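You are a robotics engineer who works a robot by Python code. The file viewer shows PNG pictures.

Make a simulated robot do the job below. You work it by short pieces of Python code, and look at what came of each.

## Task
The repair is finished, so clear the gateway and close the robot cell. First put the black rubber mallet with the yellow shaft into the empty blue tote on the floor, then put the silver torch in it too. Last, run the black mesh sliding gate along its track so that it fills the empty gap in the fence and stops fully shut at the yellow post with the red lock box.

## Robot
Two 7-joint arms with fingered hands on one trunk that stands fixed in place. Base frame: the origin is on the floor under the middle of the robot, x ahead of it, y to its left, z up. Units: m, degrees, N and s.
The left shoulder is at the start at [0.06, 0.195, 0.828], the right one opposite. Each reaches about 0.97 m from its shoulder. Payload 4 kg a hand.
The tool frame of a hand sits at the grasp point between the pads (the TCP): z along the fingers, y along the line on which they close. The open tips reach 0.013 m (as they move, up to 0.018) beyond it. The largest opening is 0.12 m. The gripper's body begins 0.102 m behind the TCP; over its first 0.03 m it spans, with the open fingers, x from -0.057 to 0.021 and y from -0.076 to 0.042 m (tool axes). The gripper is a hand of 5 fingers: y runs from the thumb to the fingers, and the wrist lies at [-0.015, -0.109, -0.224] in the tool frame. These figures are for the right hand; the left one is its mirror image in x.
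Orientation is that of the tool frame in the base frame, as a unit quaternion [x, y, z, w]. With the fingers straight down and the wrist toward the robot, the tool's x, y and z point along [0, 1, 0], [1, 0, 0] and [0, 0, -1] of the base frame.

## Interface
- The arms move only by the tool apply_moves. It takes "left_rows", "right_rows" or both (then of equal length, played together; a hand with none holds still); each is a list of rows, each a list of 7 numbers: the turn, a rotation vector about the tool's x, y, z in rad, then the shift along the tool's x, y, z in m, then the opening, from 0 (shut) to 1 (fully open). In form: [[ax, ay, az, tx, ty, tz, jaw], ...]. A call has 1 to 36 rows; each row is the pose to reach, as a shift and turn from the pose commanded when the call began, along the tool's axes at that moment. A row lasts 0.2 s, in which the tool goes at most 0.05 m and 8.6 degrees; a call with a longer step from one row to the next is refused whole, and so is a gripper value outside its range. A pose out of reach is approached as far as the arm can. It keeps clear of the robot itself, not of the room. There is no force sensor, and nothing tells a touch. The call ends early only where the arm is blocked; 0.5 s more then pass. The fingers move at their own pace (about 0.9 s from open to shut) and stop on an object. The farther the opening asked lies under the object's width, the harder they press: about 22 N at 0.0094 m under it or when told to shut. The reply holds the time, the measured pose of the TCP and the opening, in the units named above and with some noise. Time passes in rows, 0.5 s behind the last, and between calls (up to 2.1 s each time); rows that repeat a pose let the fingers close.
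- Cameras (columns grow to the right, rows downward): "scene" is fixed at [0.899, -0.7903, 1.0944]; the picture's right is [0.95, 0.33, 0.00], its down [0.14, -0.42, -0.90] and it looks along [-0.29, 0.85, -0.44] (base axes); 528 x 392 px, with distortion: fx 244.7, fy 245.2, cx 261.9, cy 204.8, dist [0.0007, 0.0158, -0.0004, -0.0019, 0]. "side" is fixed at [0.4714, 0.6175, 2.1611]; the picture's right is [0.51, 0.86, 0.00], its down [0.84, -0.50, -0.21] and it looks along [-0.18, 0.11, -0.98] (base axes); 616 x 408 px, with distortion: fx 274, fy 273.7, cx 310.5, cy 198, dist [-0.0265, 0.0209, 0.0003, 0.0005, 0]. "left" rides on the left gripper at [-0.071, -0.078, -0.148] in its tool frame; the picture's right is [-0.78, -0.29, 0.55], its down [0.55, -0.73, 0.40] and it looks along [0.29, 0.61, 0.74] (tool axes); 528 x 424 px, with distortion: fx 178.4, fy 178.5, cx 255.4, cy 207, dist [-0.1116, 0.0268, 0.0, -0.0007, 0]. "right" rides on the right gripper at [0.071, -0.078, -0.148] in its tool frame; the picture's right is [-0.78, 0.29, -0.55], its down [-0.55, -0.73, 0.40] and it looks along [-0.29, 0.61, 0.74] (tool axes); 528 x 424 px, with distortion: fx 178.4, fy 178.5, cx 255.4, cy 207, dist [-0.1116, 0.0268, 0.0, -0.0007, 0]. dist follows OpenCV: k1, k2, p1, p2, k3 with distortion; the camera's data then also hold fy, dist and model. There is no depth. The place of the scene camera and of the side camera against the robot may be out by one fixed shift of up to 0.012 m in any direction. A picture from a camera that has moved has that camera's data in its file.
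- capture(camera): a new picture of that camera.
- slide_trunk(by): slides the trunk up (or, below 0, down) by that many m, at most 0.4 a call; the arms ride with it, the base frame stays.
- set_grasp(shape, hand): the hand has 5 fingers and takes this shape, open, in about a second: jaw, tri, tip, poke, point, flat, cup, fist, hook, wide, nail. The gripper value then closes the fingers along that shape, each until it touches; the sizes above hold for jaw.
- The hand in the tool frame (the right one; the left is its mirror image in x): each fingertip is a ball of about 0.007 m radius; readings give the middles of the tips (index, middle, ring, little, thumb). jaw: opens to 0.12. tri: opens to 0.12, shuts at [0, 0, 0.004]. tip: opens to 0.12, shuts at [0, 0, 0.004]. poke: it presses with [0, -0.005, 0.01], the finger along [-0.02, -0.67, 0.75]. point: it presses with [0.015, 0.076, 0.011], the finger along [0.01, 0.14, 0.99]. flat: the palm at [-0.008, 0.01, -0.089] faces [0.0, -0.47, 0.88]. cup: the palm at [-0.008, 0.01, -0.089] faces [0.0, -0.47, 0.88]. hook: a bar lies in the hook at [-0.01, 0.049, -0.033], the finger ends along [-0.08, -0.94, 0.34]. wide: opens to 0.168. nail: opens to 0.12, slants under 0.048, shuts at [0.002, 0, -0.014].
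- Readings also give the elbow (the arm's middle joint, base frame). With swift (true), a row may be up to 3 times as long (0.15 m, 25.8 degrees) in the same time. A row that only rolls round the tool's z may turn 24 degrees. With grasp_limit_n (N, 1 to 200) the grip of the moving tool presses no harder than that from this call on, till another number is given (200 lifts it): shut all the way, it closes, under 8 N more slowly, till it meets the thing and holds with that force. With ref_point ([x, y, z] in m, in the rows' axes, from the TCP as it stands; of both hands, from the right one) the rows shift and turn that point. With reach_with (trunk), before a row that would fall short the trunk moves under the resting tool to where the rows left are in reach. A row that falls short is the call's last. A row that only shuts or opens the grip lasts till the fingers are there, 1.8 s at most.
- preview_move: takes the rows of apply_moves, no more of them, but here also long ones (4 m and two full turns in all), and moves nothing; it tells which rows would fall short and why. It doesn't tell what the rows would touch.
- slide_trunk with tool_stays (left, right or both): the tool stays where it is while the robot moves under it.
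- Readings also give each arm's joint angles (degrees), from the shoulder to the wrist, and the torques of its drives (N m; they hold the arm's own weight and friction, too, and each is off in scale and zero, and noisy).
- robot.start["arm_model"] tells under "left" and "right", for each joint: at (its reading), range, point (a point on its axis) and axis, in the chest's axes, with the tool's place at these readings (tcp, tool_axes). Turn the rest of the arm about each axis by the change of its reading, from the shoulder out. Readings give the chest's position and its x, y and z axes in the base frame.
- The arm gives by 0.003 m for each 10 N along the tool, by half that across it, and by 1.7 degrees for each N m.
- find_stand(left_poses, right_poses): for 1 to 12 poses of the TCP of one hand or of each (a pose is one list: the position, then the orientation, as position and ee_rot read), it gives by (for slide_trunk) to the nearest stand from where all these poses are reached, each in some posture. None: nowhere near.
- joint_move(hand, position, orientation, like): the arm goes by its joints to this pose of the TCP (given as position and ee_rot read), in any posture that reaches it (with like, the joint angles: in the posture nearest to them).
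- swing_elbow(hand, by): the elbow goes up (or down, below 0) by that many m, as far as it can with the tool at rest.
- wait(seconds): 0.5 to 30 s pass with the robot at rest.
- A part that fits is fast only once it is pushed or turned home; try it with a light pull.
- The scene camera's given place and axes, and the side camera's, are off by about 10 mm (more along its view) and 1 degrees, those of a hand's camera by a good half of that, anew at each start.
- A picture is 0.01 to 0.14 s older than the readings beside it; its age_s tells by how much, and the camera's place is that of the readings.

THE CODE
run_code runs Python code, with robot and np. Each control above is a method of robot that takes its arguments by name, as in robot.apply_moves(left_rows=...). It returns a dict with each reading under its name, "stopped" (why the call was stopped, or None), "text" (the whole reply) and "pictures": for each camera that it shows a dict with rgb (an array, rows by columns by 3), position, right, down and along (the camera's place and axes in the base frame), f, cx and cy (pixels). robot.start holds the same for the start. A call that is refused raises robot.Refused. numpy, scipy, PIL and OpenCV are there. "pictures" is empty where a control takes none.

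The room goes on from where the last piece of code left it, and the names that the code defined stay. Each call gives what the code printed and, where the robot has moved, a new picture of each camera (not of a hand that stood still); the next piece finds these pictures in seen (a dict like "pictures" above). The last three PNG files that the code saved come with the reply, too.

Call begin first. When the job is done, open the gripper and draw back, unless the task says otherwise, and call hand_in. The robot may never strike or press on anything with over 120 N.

Request:
begin()

```text
The code runs in /workdir/runs/start0.
t: 0.0
left_position: [0.3299, 0.3618, 1.1867]
left_ee_rot: [0.707, 0.707, -0.001, 0.0]
left_grip_width: 0.1197
left_shape: jaw
left_fingertips: [[-0.0067, 0.0667, 0.0042], [0.0108, 0.0666, 0.0048], [0.0285, 0.0675, -0.0002], [0.0427, 0.0685, -0.0179], [0.0007, -0.068, 0.0016]]
left_joint angles: [6.9, -20.3, 17.7, 71.6, -16.9, 92.8, -1.3]
left_joint torques: [-0.92, -3.26, 2.83, -6.79, -0.75, -0.84, 0.0]
left_elbow: [-0.0257, 0.2915, 1.1569]
right_position: [0.4833, 0.0728, 1.1896]
right_ee_rot: [0.707, 0.707, -0.002, 0.0]
right_grip_width: 0.1197
right_shape: jaw
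right_fingertips: [[0.0064, 0.0667, 0.0051], [-0.0111, 0.067, 0.0055], [-0.0268, 0.0678, 0.0], [-0.0434, 0.0693, -0.0186], [0.0003, -0.0666, 0.0018]]
right_joint angles: [-49.1, 33.8, 24.9, 39.2, -57.3, 104.1, 45.9]
right_joint torques: [-4.52, -15.27, 2.24, -5.89, -1.37, -0.76, -0.05]
right_elbow: [0.1946, -0.1201, 1.1457]
trunk travel left (down, up): [-0.25, 0.34]
chest position: [0.0003, -0.0004, 0.8262]
chest axes: [[1.0, 0.0, -0.0008], [0.0, 1.0, -0.001], [0.0008, 0.001, 1.0]]
at 0 s; pictures: scene, right, left, side
```

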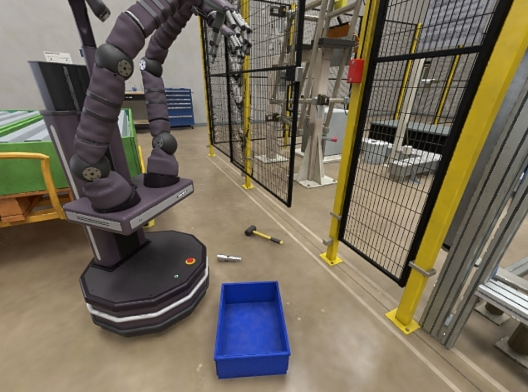

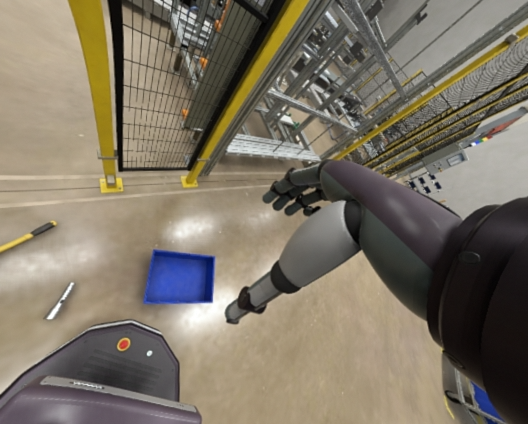

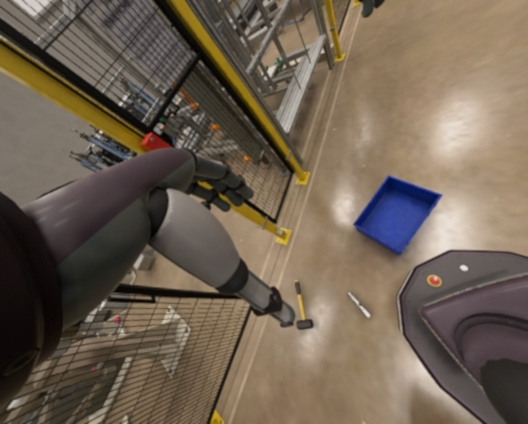

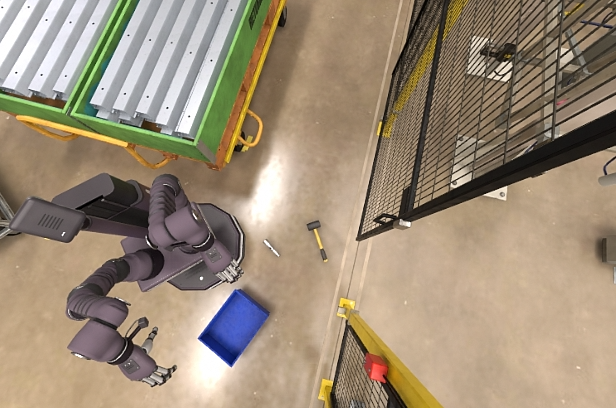

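```python
import cv2, json
from PIL import Image
s=robot.start
for k,v in s.items():
    if k not in('pictures','text'): print(k,v)
for k,p in s['pictures'].items():
    print(k,{a:b for a,b in p.items() if a!='rgb'})
def up(p,name,box=None,sc=3):
    im=p['rgb']
    if box: im=im[box[1]:box[3],box[0]:box[2]]
    Image.fromarray(im).resize((im.shape[1]*sc,im.shape[0]*sc),Image.LANCZOS).save(name)
up(s['pictures']['scene'],'a.png',sc=3)
up(s['pictures']['side'],'b.png',sc=3)
```

```text
stopped None
t 0.0
left_position [0.3299, 0.3618, 1.1867]
left_ee_rot [0.707, 0.707, -0.001, 0.0]
left_grip_width 0.1197
left_shape jaw
left_fingertips [[-0.0067, 0.0667, 0.0042], [0.0108, 0.0666, 0.0048], [0.0285, 0.0675, -0.0002], [0.0427, 0.0685, -0.0179], [0.0007, -0.068, 0.0016]]
left_joint angles [6.9, -20.3, 17.7, 71.6, -16.9, 92.8, -1.3]
left_joint torques [-0.92, -3.26, 2.83, -6.79, -0.75, -0.84, 0.0]
left_elbow [-0.0257, 0.2915, 1.1569]
right_position [0.4833, 0.0728, 1.1896]
right_ee_rot [0.707, 0.707, -0.002, 0.0]
right_grip_width 0.1197
right_shape jaw
right_fingertips [[0.0064, 0.0667, 0.0051], [-0.0111, 0.067, 0.0055], [-0.0268, 0.0678, 0.0], [-0.0434, 0.0693, -0.0186], [0.0003, -0.0666, 0.0018]]
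right_joint angles [-49.1, 33.8, 24.9, 39.2, -57.3, 104.1, 45.9]
right_joint torques [-4.52, -15.27, 2.24, -5.89, -1.37, -0.76, -0.05]
right_elbow [0.1946, -0.1201, 1.1457]
trunk travel left (down, up) [-0.25, 0.34]
chest position [0.0003, -0.0004, 0.8262]
chest axes [[1.0, 0.0, -0.0008], [0.0, 1.0, -0.001], [0.0008, 0.001, 1.0]]
arm_model {'left': {'at': [6.89, -20.27, 17.71, 71.63, -16.92, 92.81, -1.32], 'range': [[-129.0, 129.0], [-84.0, 118.0], [-147.0, 147.0], [2.0, 147.0], [-164.0, 164.0], [-115.0, 115.0], [-172.0, 172.0]], 'point': [[0.0595, 0.137, -0.1556], [0.0594, 0.1938, 0.0005], [0.023, 0.2236, 0.0952], [-0.0273, 0.2904, 0.3302], [0.0364, 0.3038, 0.4302], [0.2199, 0.374, 0.5834], [0.262, 0.374, 0.5275]], 'axis': [[-0.0007, 0.3419, 0.9397], [-0.1198, 0.9329, -0.3396], [0.3446, -0.2817, -0.8955], [0.1692, 0.9569, -0.2359], [-0.7678, -0.0221, -0.6404], [-0.018, 0.9998, -0.013], [-0.6021, -0.0005, 0.7984]], 'slides': [False, False, False, False, False, False, False], 'tcp': [0.3285, 0.3591, 0.3598], 'tool_axes': [[0.0003, 1.0, 0.0008], [1.0, -0.0003, 0.0004], [0.0004, 0.0008, -1.0]]}, 'right': {'at': [-49.12, 33.79, 24.92, 39.17, -57.31, 104.11, 45.93], 'range': [[-129.0, 129.0], [-84.0, 118.0], [-147.0, 147.0], [2.0, 147.0], [-164.0, 164.0], [-115.0, 115.0], [-172.0, 172.0]], 'point': [[0.0595, -0.1383, -0.1559], [0.0594, -0.1955, 0.0001], [0.0978, -0.184, 0.0979], [0.1939, -0.1206, 0.3192], [0.2418, -0.0675, 0.4147], [0.3733, 0.0546, 0.5875], [0.4155, 0.0547, 0.5316]], 'axis': [[0.0007, 0.3439, -0.939], [-0.7563, 0.6145, 0.2245], [0.3632, 0.109, 0.9253], [-0.9152, 0.228, 0.3324], [0.392, 0.6956, 0.602], [-0.5733, 0.6965, -0.4315], [0.6022, 0.0011, -0.7983]], 'slides': [False, False, False, False, False, False, False], 'tcp': [0.4821, 0.0699, 0.3639], 'tool_axes':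 [[0.0004, 1.0, 0.0017], [1.0, -0.0004, 0.0005], [0.0005, 0.0017, -1.0]]}}
scene {'position': array([ 0.899 , -0.7903,  1.0944]), 'right': array([0.9456, 0.3254, 0.    ]), 'down': array([ 0.1431, -0.4158, -0.8981]), 'along': array([-0.2922,  0.8492, -0.4398]), 'f': 244.7, 'cx': 261.9, 'cy': 204.8, 'fy': 245.2, 'dist': array([ 0.0007,  0.0158, -0.0004, -0.0019,  0.    ]), 'model': 'radial', 'age_s': 0.077}
right {'position': array([0.4066, 0.1432, 1.3395]), 'right': array([ 0.2912, -0.7845,  0.5475]), 'down': array([-0.7344, -0.5501, -0.3976]), 'along': array([ 0.613 , -0.2864, -0.7364]), 'f': 178.4, 'cx': 255.4, 'cy': 207.0, 'fy': 178.5, 'dist': array([-0.1116,  0.0268,  0.    , -0.0007,  0.    ]), 'model': 'radial', 'age_s': 0.036}
left {'position': array([0.2518, 0.2907, 1.3326]), 'right': array([-0.2903, -0.7856, -0.5464]), 'down': array([-0.7361,  0.5481, -0.3971]), 'along': array([ 0.6114,  0.2869, -0.7374]), 'f': 178.4, 'cx': 255.4, 'cy': 207.0, 'fy': 178.5, 'dist': array([-0.1116,  0.0268,  0.    , -0.0007,  0.    ]), 'model': 'radial', 'age_s': 0.044}
side {'position': array([0.4714, 0.6175, 2.1611]), 'right': array([0.5067, 0.8621, 0.    ]), 'down': array([ 0.8426, -0.4952, -0.2114]), 'along': array([-0.1823,  0.1071, -0.9774]), 'f': 274.0, 'cx': 310.5, 'cy': 198.0, 'fy': 273.7, 'dist': array([-0.0265,  0.0209,  0.0003,  0.0005,  0.    ]), 'model': 'radial', 'age_s': 0.083}
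at 0 s; pictures: a.png, b.png
```

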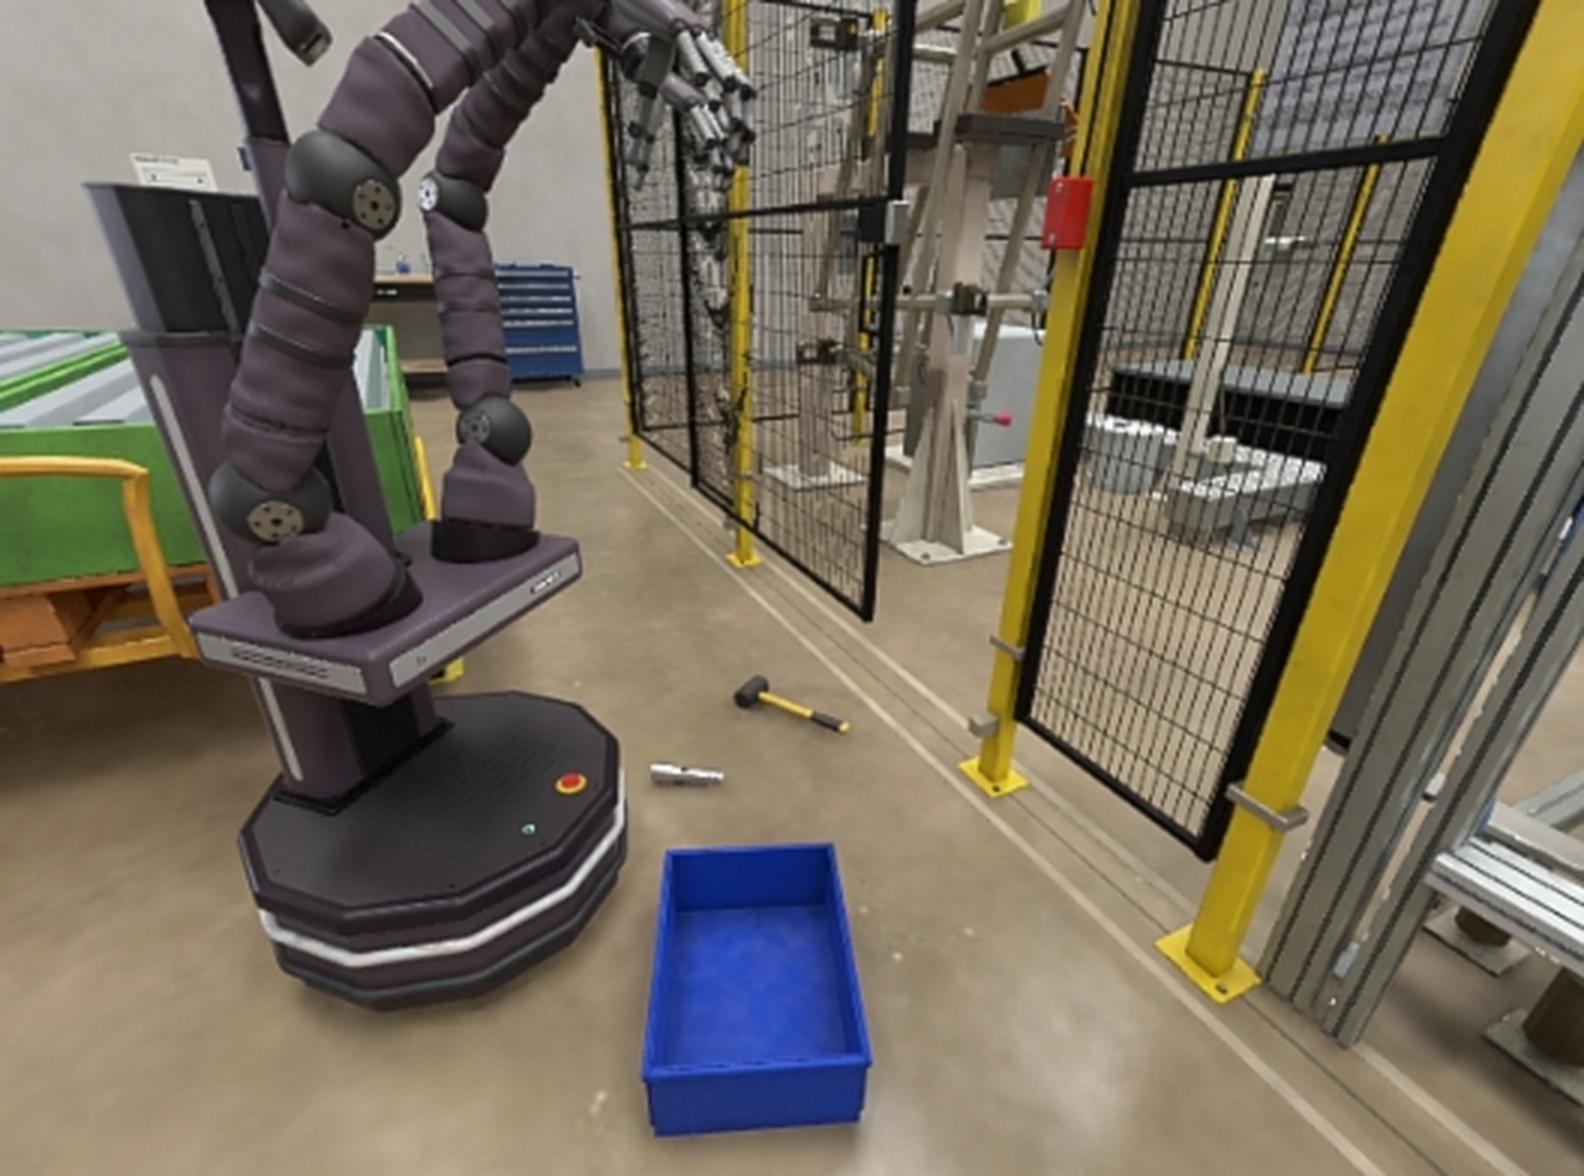

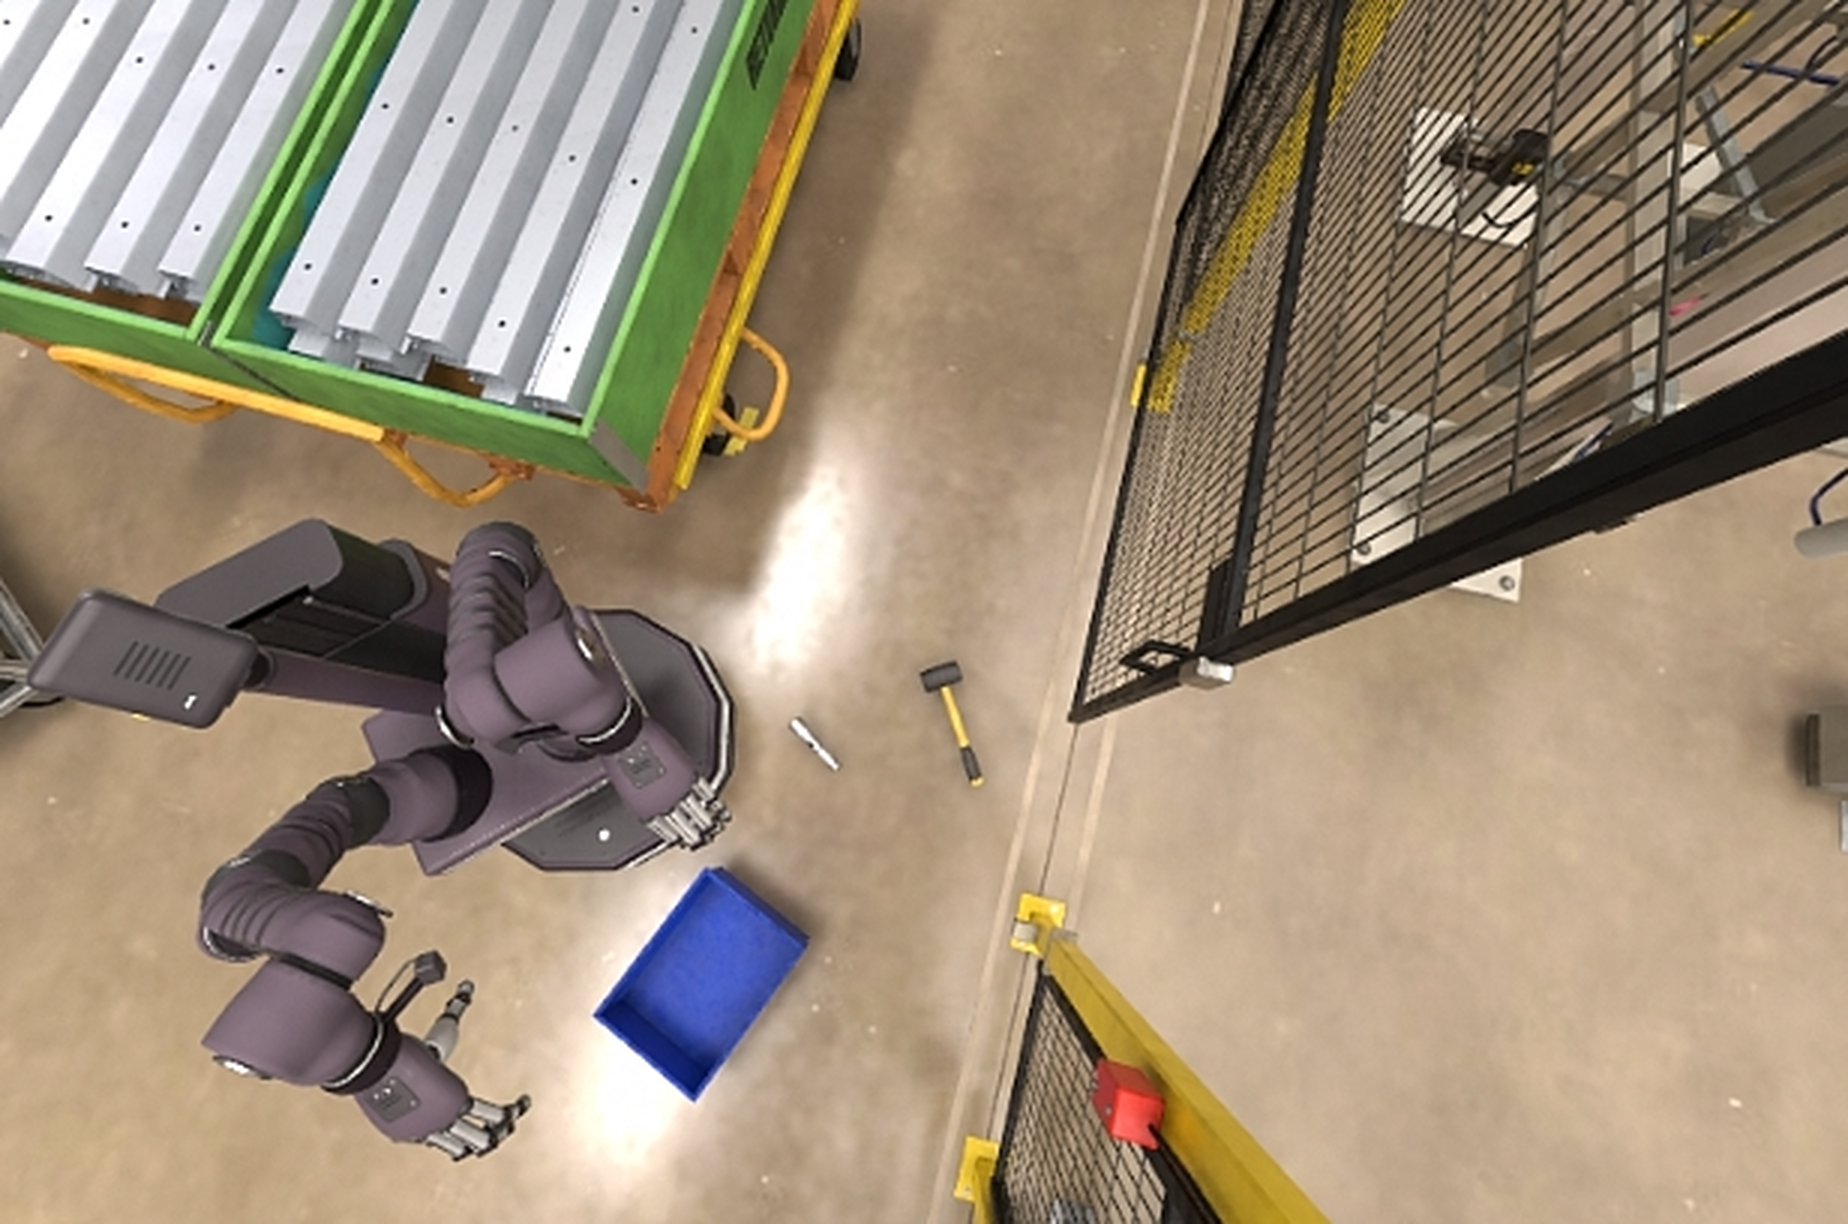

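```python
from scipy.spatial.transform import Rotation as Rot
np.set_printoptions(precision=4,suppress=True,linewidth=160)
def K(p): return np.array([[p['f'],0,p['cx']],[0,p.get('fy',p['f']),p['cy']],[0,0,1.]])
def RC(p): return np.array([p['right'],p['down'],p['along']])
def ray(p,u,v):
    q=cv2.undistortPointsIter(np.array([[[u,v]]],float),K(p),np.array(p['dist'],float),None,None,(3,100,1e-9))[0,0]
    d=RC(p).T@np.array([q[0],q[1],1]);return np.array(p['position']),d/np.linalg.norm(d)
def onz(p,u,v,z=0):
    o,d=ray(p,u,v);return o+d*(z-o[2])/d[2]
def proj(p,P):
    P=np.atleast_2d(P).astype(float)
    c=(P-np.array(p['position']))@RC(p).T
    return cv2.projectPoints(c,np.zeros(3),np.zeros(3),K(p),np.array(p['dist'],float))[0][:,0]
def tri(*obs):
    A=np.zeros((3,3));b=np.zeros(3);rs=[]
    for p,u,v in obs:
        o,d=ray(p,u,v);M=np.eye(3)-np.outer(d,d);A+=M;b+=M@o;rs.append((o,M))
    X=np.linalg.solve(A,b)
    return X,np.array([np.linalg.norm(M@(X-o)) for o,M in rs])
P0=s['pictures'];sc_=P0['scene'];sd=P0['side']
def T3(a,b): return tri((sc_,(a[0]-1)/3,(a[1]-1)/3),(sd,(b[0]-1)/3,(b[1]-1)/3))
for n,a,b in [('mallet head',(751,692),(941,676)),('mallet end',(846,727),(978,783)),('torch head',(652,773),(795,721)),('torch tail',(722,777),(838,768)),
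 ('tote1',(666,850),(713,868)),('tote2',(834,845),(808,940)),('tote3',(871,1062),(695,1100)),('tote4',(643,1075),(595,1016)),
 ('gate bot',(869,620),(1073,720)),('latch',(897,222),(1208,672)),('red',(1065,212),(1128,1103)),('handle bot',(868,328),(1125,660)),('post foot',(993,778),(1038,922))]:
    print(n,*T3(a,b),onz(sc_,(a[0]-1)/3,(a[1]-1)/3,0.015),onz(sd,(b[0]-1)/3,(b[1]-1)/3,0.015))
up(sc_,'a.png',(260,30,380,150),8)
up(sd,'b.png',(340,170,460,260),8)
up(P0['left'],'c.png',None,3)
```

```text
mallet head [0.2693 0.7583 0.0497] [0.0036 0.0036] [0.2447 0.8088 0.015 ] [0.2695 0.7619 0.015 ]
mallet end [0.5474 0.7018 0.0373] [0.0047 0.0047] [0.5355 0.7318 0.015 ] [0.5528 0.704  0.015 ]
torch head [0.1786 0.3777 0.0413] [0.004 0.004] [0.1565 0.406  0.015 ] [0.1787 0.3765 0.015 ]
torch tail [0.3361 0.4152 0.0424] [0.0053 0.0053] [0.3162 0.4452 0.015 ] [0.3394 0.4145 0.015 ]
tote1 [0.3929 0.062  0.164 ] [0.0088 0.0088] [0.3018 0.1958 0.015 ] [0.3958 0.0247 0.015 ]
tote2 [0.6537 0.1787 0.1515] [0.0013 0.0013] [0.6197 0.3193 0.015 ] [0.6648 0.1485 0.015 ]
tote3 [ 0.8125 -0.1934  0.1705] [0.0041 0.0041] [ 0.7933 -0.0943  0.015 ] [ 0.8435 -0.2557  0.015 ]
tote4 [ 0.5475 -0.3064  0.1787] [0.003 0.003] [ 0.4812 -0.221   0.015 ] [ 0.5567 -0.3811  0.015 ]
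gate bot [0.533  0.9632 0.2103] [0.0018 0.0018] [0.4501 1.3497 0.015 ] [0.5411 0.9983 0.015 ]
latch [0.5412 0.9708 1.1564] [0.0022 0.0022] [  7.0574 -31.2897   0.015 ] [0.6158 1.3711 0.015 ]
red [0.888  0.622  1.1562] [0.0034 0.0034] [  1.1521 -26.0017   0.015 ] [1.3689 0.627  0.015 ]
handle bot [0.485  0.9501 0.9455] [0.0099 0.0099] [-2.0453 11.8985  0.015 ] [0.4785 1.2003 0.015 ]
post foot [0.9128 0.6578 0.0064] [0.0043 0.0043] [0.9086 0.6445 0.015 ] [0.9154 0.6583 0.015 ]
at 0 s; pictures: a.png, b.png, c.png
```

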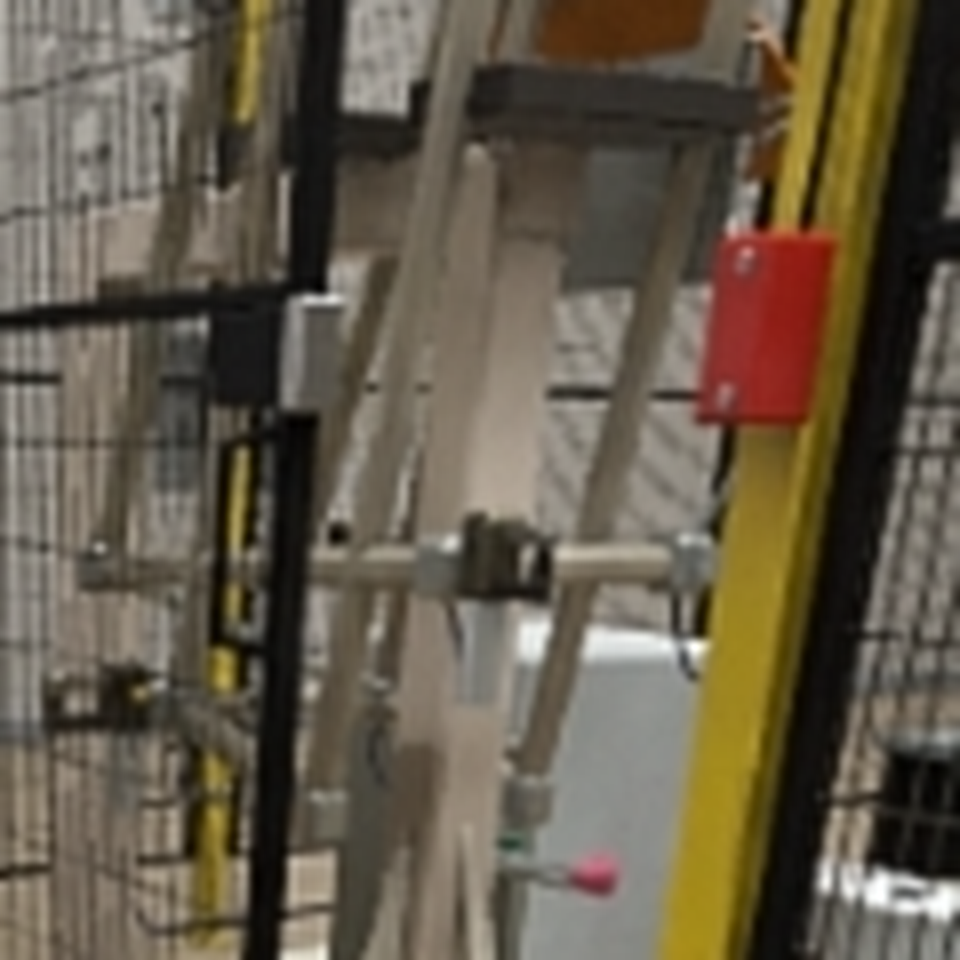

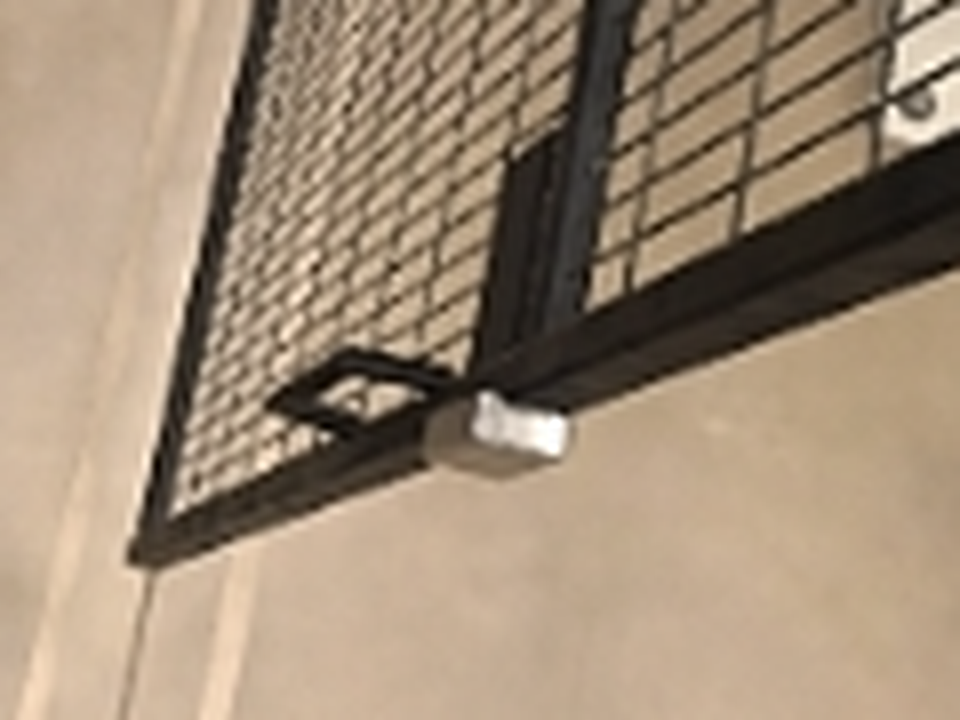

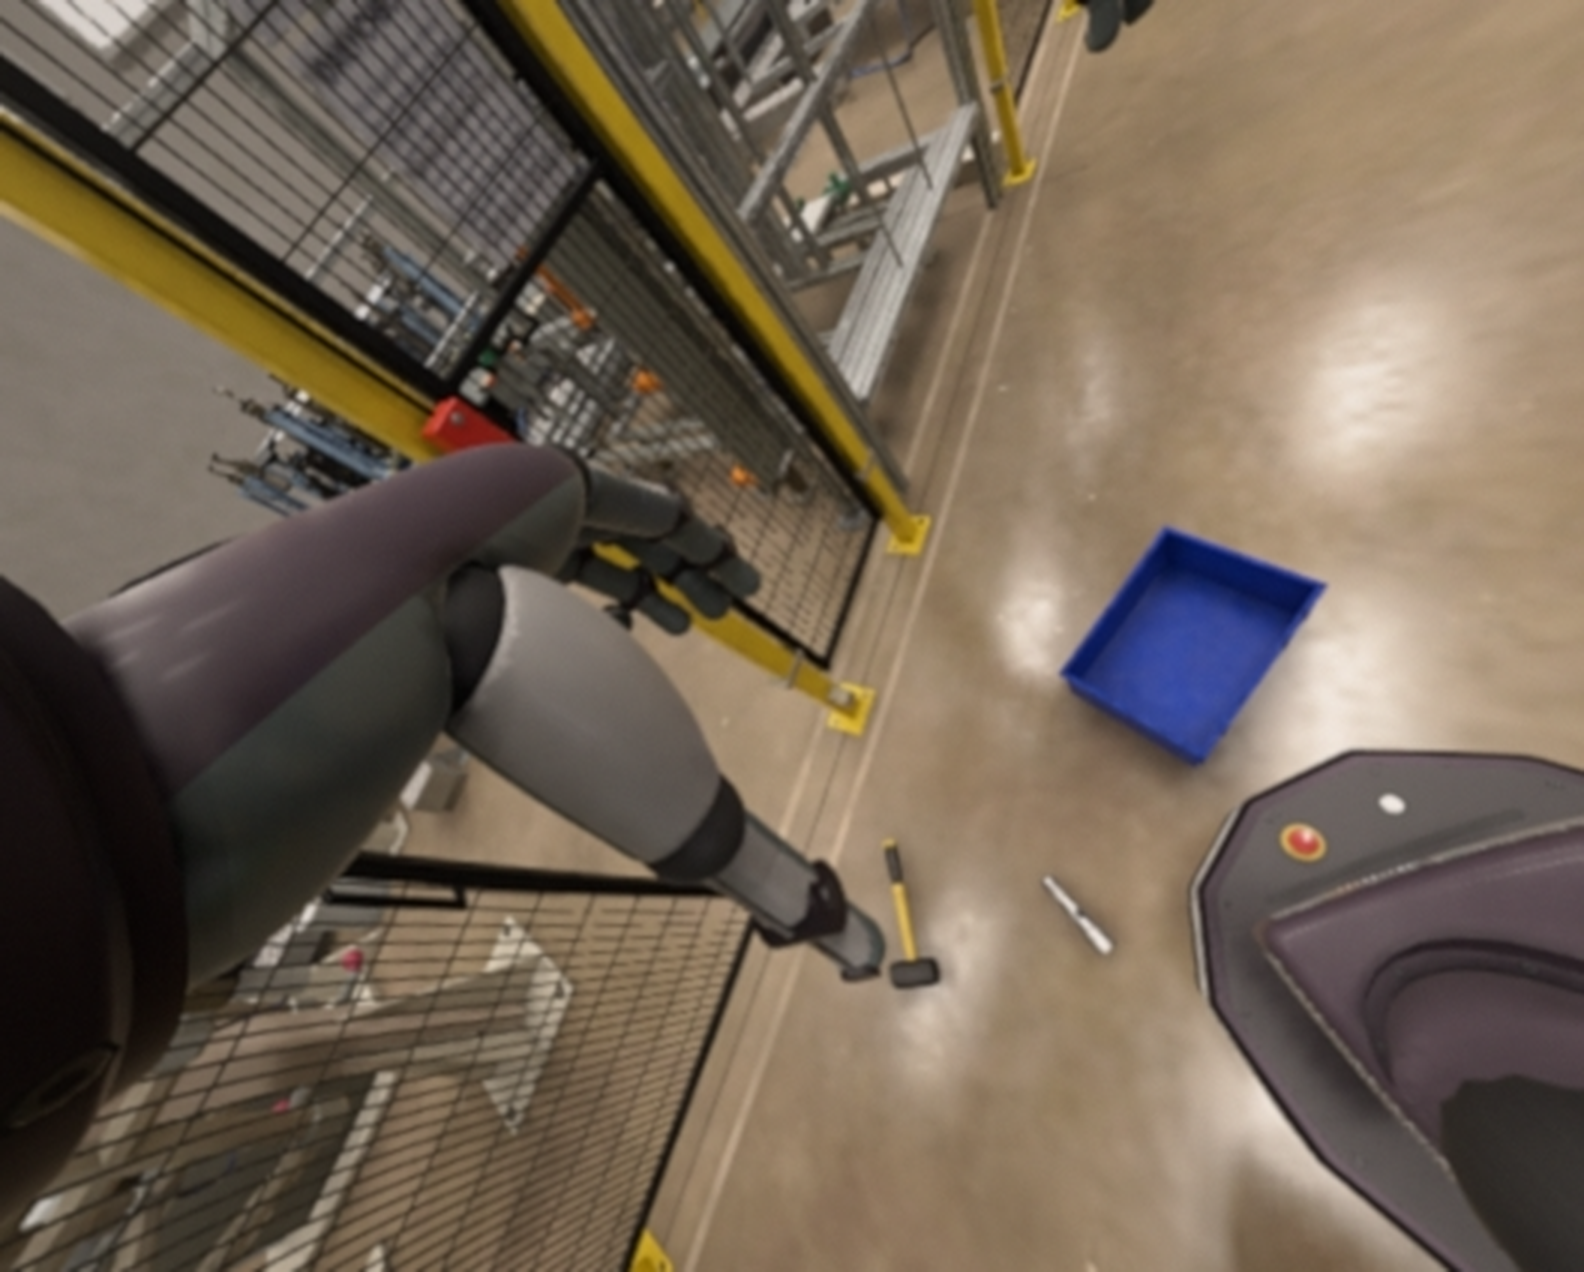

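```python
AM=s['arm_model']
last=dict(s)
def fk(hand,q,chest=None):
    m=AM[hand];R=np.eye(3);t=np.zeros(3);pts=[]
    for i in range(7):
        a=np.array(m['axis'][i]);a/=np.linalg.norm(a);p=np.array(m['point'][i])
        pts.append(R@p+t)
        Ri=Rot.from_rotvec(a*np.radians(q[i]-m['at'][i])).as_matrix()
        t=R@(p-Ri@p)+t;R=R@Ri
    c=np.array(last['chest position'] if chest is None else chest)
    return R@np.array(m['tcp'])+t+c,R@np.array(m['tool_axes']).T,np.array(pts)+c
def mk(y,z=(0,0,-1)):
    z=np.array(z,float);z/=np.linalg.norm(z);y=np.array(y,float);y-=z*(y@z);y/=np.linalg.norm(y)
    return np.array([np.cross(y,z),y,z]).T
def yaw(d): return mk((np.cos(np.radians(d)),np.sin(np.radians(d)),0))
def Q(R): return [float(x) for x in Rot.from_matrix(R).as_quat()]
def pose(p,R): return [float(x) for x in p]+Q(R)
def meas(h,r=None):
    r=r or last
    return np.array(r[h+'_position']),Rot.from_quat(r[h+'_ee_rot']).as_matrix()
cmd={h:meas(h) for h in('left','right')}; jaw={'left':1.,'right':1.}
def show(r,h='left'):
    p,R=meas(h,r)
    print('t',r['t'],'stopped',r['stopped'],h,p,'y',R[:,1],'z',R[:,2],'w',r[h+'_grip_width'])
    print('   q',r[h+'_joint angles'],'tau',r[h+'_joint torques'],'elb',r[h+'_elbow'],'chest',r['chest position'][2])
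def upd(r):
    global last
    last={**last,**r};return r
def rows_for(h,wps,step=0.04,rstep=7.,j=None,hold=0):
    p0,R0=cmd[h];rows=[];pa,Ra=p0,R0
    j=jaw[h] if j is None else j
    for pb,Rb in wps:
        pb=np.array(pb,float);Rb=Ra if Rb is None else Rb
        rv=Rot.from_matrix(Ra.T@Rb).as_rotvec()
        n=max(1,int(np.ceil(max(np.linalg.norm(pb-pa)/step,np.degrees(np.linalg.norm(rv))/rstep))))
        for k in range(1,n+1):
            f=k/n;p=pa+(pb-pa)*f;R=Ra@Rot.from_rotvec(rv*f).as_matrix()
            rows.append((p,R,j))
        pa,Ra=pb,Rb
    rows+= [rows[-1]]*hold
    return rows
def rel(h,rows):
    p0,R0=cmd[h]
    return [[float(x) for x in list(Rot.from_matrix(R0.T@R).as_rotvec())+list(R0.T@(p-p0))+[j]] for p,R,j in rows]
def play(h,rows,verbose=True,**kw):
    for i in range(0,len(rows),36):
        ch=rows[i:i+36]
        r=upd(robot.apply_moves(**{h+'_rows':rel(h,ch)},**kw));jaw[h]=ch[-1][2]
        if r['stopped'] or np.linalg.norm(meas(h)[0]-ch[-1][0])>0.02:
            print('!!',r['text']);cmd[h]=meas(h);return r
        cmd[h]=(ch[-1][0],ch[-1][1])
    if verbose: show(r,h)
    return r
def go(h,p,R=None,step=0.04,rstep=7.,j=None,hold=0,**kw): return play(h,rows_for(h,[(p,R)],step,rstep,j,hold),**kw)
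def grip(h,j,n=1,**kw): return play(h,[(cmd[h][0],cmd[h][1],j)]*n,**kw)
def prev(h,wps):
    rows=rows_for(h,wps,0.2,30);r=robot.preview_move(**{h+'_rows':rel(h,rows)});print(r['text']);return r
print(fk('left',s['left_joint angles']))
for ps in [[pose((0.34,0.745,0.02),yaw(78))],[pose((0.34,0.745,0.02),yaw(-102))],[pose((0.26,0.395,0.02),yaw(103))],[pose((0.26,0.395,0.02),yaw(-77))],[pose((0.58,0.0,0.06),yaw(22))]]:
    print(robot.find_stand(left_poses=ps)['text'])
print(robot.find_stand(right_poses=[pose((0.34,0.745,0.02),yaw(78))])['text'])
```

```text
(array([0.3286, 0.3588, 1.1863]), array([[-0.0004,  1.    ,  0.0015],
       [ 1.    ,  0.0004,  0.0002],
       [ 0.0002,  0.0015, -1.    ]]), array([[ 0.0598,  0.1366,  0.6706],
       [ 0.0597,  0.1934,  0.8267],
       [ 0.0232,  0.2232,  0.9214],
       [-0.0272,  0.29  ,  1.1564],
       [ 0.0364,  0.3034,  1.2564],
       [ 0.2198,  0.3737,  1.4098],
       [ 0.2619,  0.3737,  1.3539]]))
by: -0.2
by: None
by: -0.1
by: -0.2
by: -0.2
by: None
at 0 s; pictures: scene, side
```

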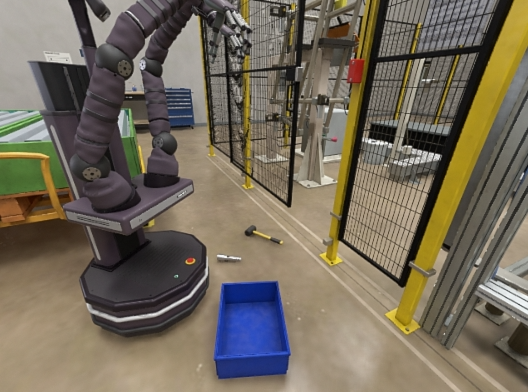

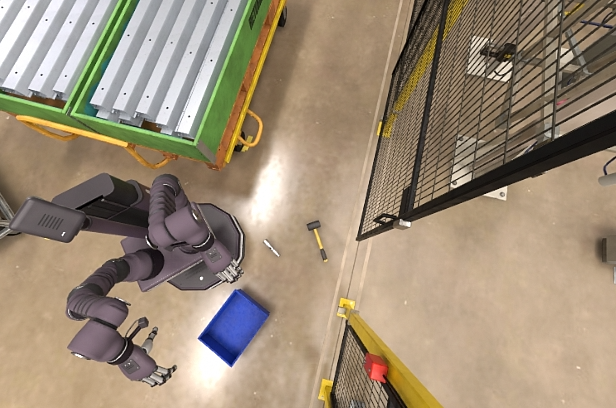

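```python
r=prev('right',[((0.42,-0.33,1.19),yaw(-15))])
r=prev('left',[((0.36,0.60,1.0),yaw(50)),((0.33,0.68,0.6),yaw(78))])
print({k:v for k,v in r.items() if k not in('text','pictures')})
```

```text
every row is in reach
right fingertips at the last pose, as now bent (base frame): [[0.486, -0.343, 1.185], [0.481, -0.36, 1.185], [0.478, -0.376, 1.19], [0.475, -0.391, 1.208], [0.355, -0.314, 1.188]]
every row is in reach
left fingertips at the last pose, as now bent (base frame): [[0.35, 0.744, 0.595], [0.333, 0.747, 0.595], [0.317, 0.752, 0.6], [0.303, 0.756, 0.618], [0.316, 0.614, 0.598]]
{'stopped': None, 'every row is in reach': '', 'left fingertips at the last pose, as now bent (base frame)': [[0.35, 0.744, 0.595], [0.333, 0.747, 0.595], [0.317, 0.752, 0.6], [0.303, 0.756, 0.618], [0.316, 0.614, 0.598]]}
at 0 s; pictures: scene, side
```

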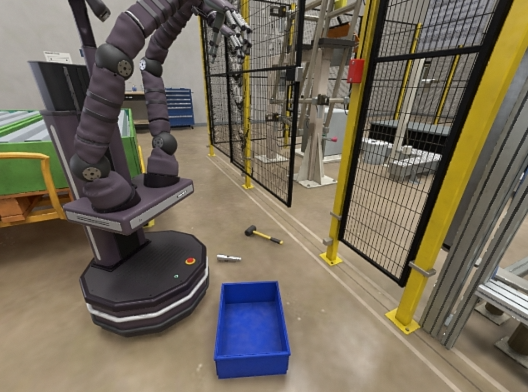

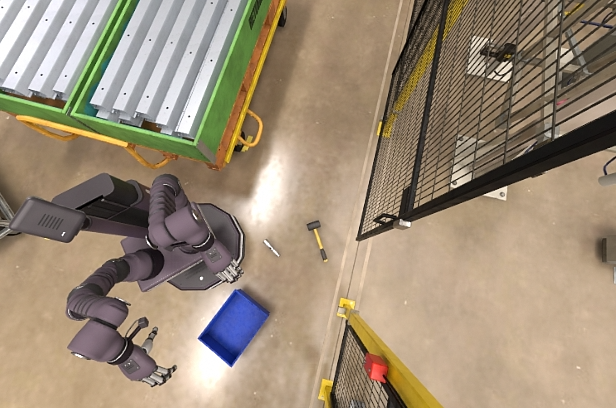

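```python
r=go('right',(0.42,-0.33,1.19),yaw(-15))
r=go('left',(0.36,0.62,1.0),yaw(70),hold=1)
G1=robot.capture(camera='left')['pictures']['left']
up(G1,'a.png',None,3)
```

```text
t 2.8 stopped None right [ 0.4191 -0.3327  1.1887] y [ 0.9661 -0.258  -0.0007] z [ 0.0007  0.0056 -1.    ] w 0.1198
   q [-21.7, -8.2, 6.0, 69.7, -39.0, 93.1, 24.8] tau [-1.83, -4.5, 3.59, -6.55, -1.1, -1.05, 0.02] elb [0.0458, -0.3169, 1.1604] chest 0.8276
t 6.5 stopped None left [0.3596 0.62   1.0016] y [0.3445 0.9388 0.0013] z [-0.0036  0.0027 -1.    ] w 0.1197
   q [36.5, -12.5, 8.5, 94.0, -42.7, 61.9, 47.9] tau [-2.49, -11.89, 3.35, -10.11, -1.47, -0.47, 0.02] elb [0.0316, 0.288, 1.1671] chest 0.8276
at 7 s; pictures: scene, right, left, side, a.png
```

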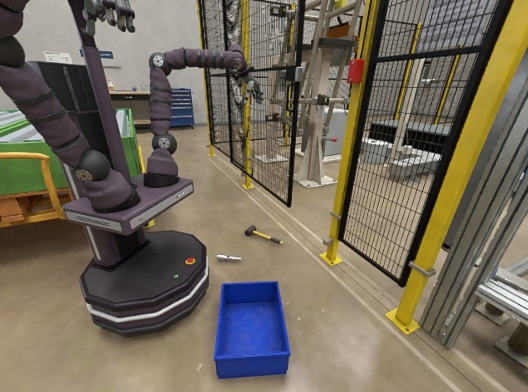

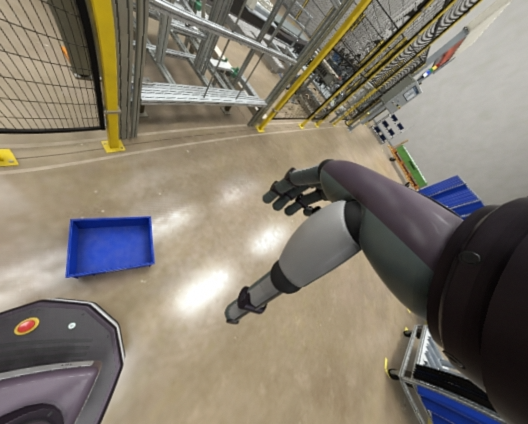

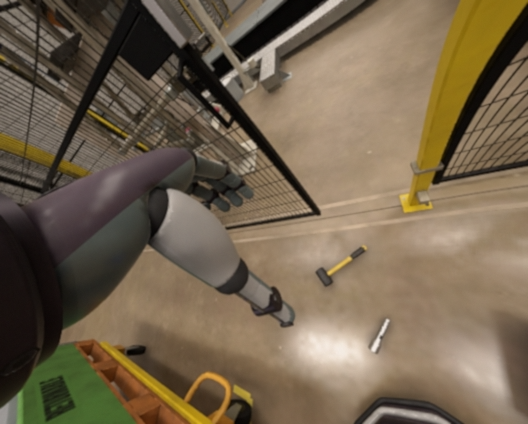

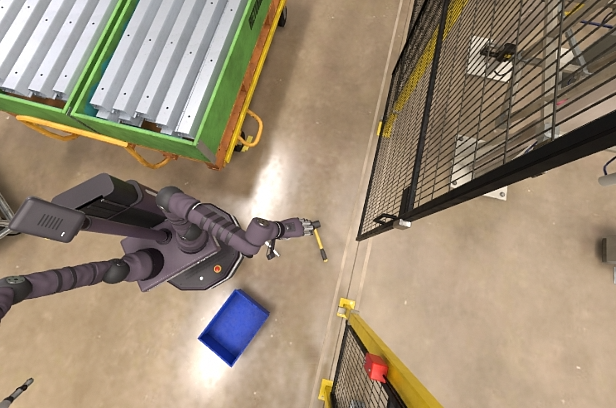

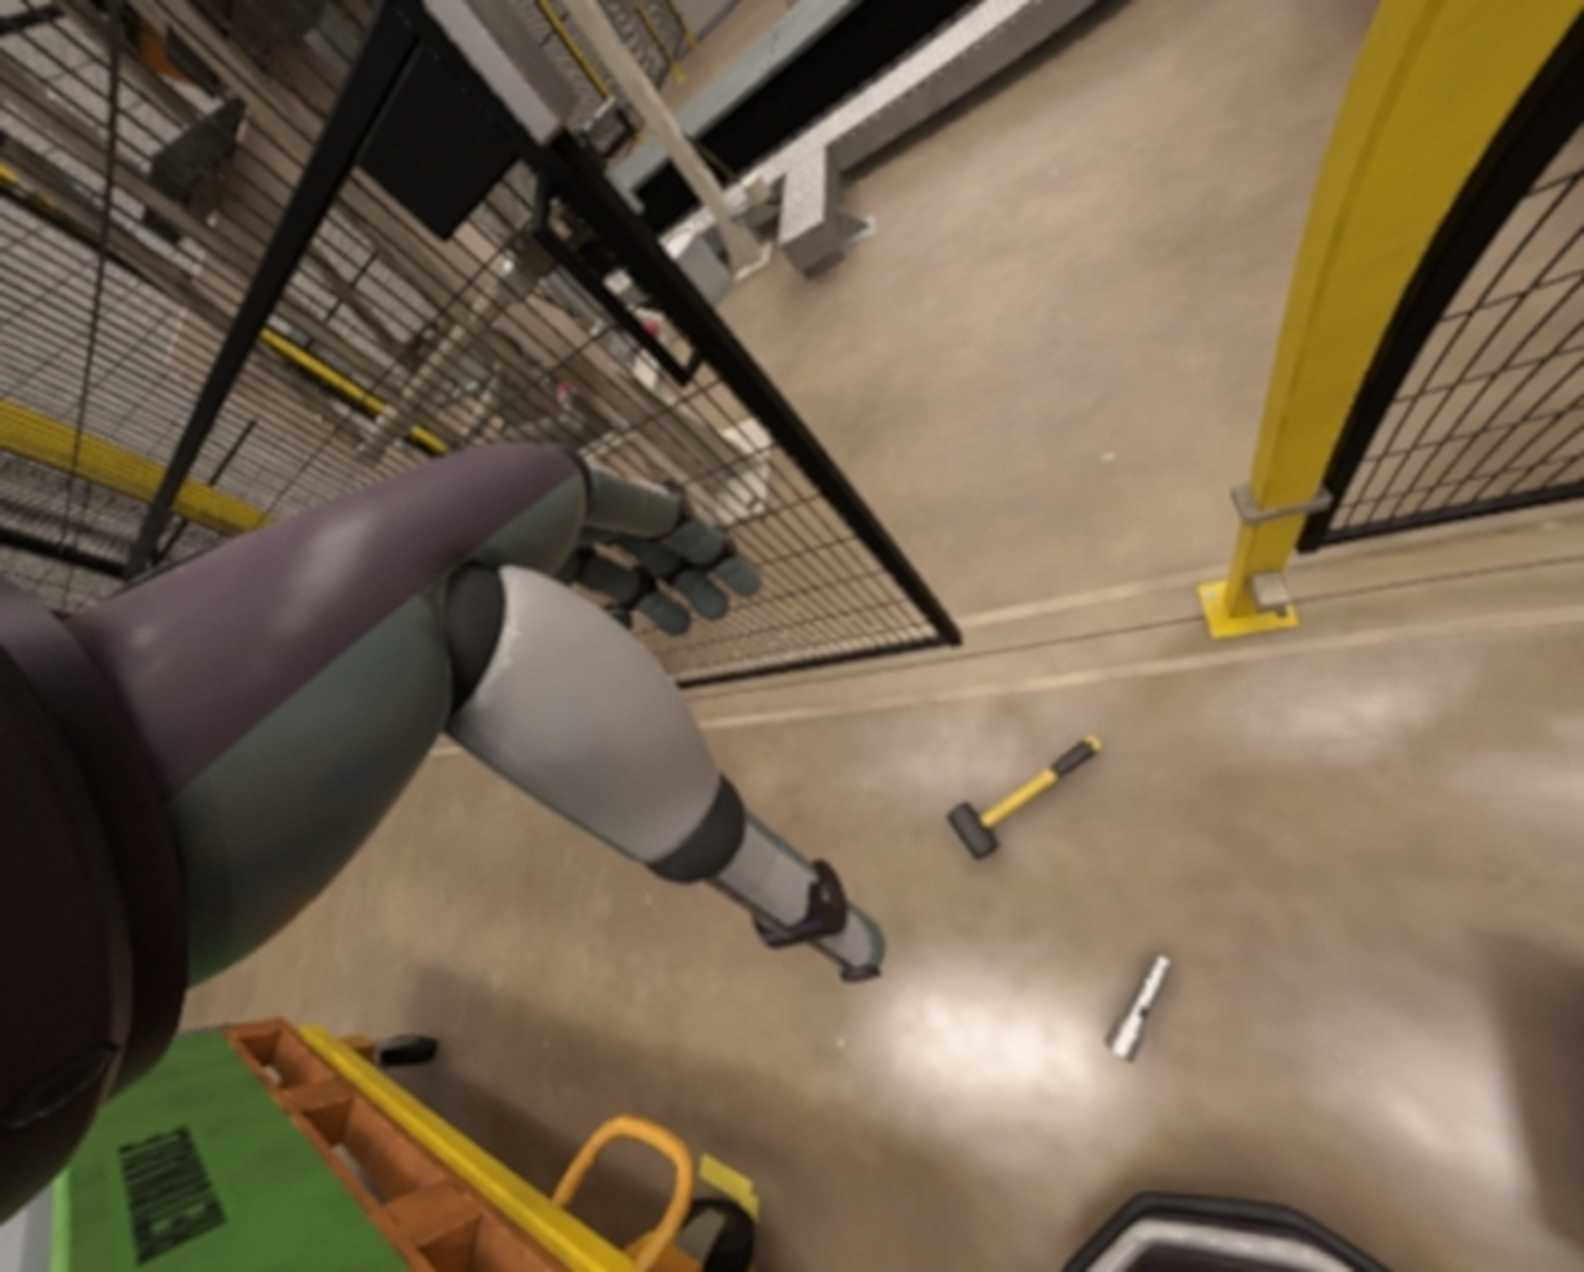

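```python
r=upd(robot.slide_trunk(by=-0.24));show(r);show(r,'right')
cmd={h:meas(h) for h in('left','right')}
r=go('left',(0.34,0.70,0.30),yaw(78),hold=1)
M1=robot.capture(camera='left')['pictures']['left']
up(M1,'a.png',None,3)
```

```text
t 10.1 stopped None left [0.3602 0.6188 0.7611] y [0.3445 0.9388 0.0013] z [-0.0036  0.0027 -1.    ] w 0.1197
   q [36.7, -12.6, 8.6, 94.5, -42.7, 61.4, 48.1] tau [-1.84, -12.18, 3.0, -9.49, -1.6, -0.61, 0.09] elb [0.0312, 0.2868, 0.9329] chest 0.5897
t 10.1 stopped None right [ 0.4184 -0.3323  0.9502] y [ 0.9661 -0.258  -0.0004] z [ 0.0004  0.0028 -1.    ] w 0.1198
   q [-21.7, -8.5, 5.9, 70.2, -39.0, 92.9, 25.0] tau [-1.53, -4.15, 3.61, -6.35, -1.11, -1.08, 0.01] elb [0.0467, -0.3155, 0.9205] chest 0.5897
t 13.0 stopped None left [0.342  0.7006 0.3008] y [ 0.2029  0.9792 -0.0036] z [ 0.0036 -0.0044 -1.    ] w 0.1197
   q [65.6, 25.0, 0.9, 116.3, -139.6, 21.7, 146.2] tau [-2.64, -20.29, 2.3, -6.09, -0.08, 0.84, 0.06] elb [0.1333, 0.4561, 0.8203] chest 0.5897
at 13 s; pictures: scene, right, left, side, a.png
```

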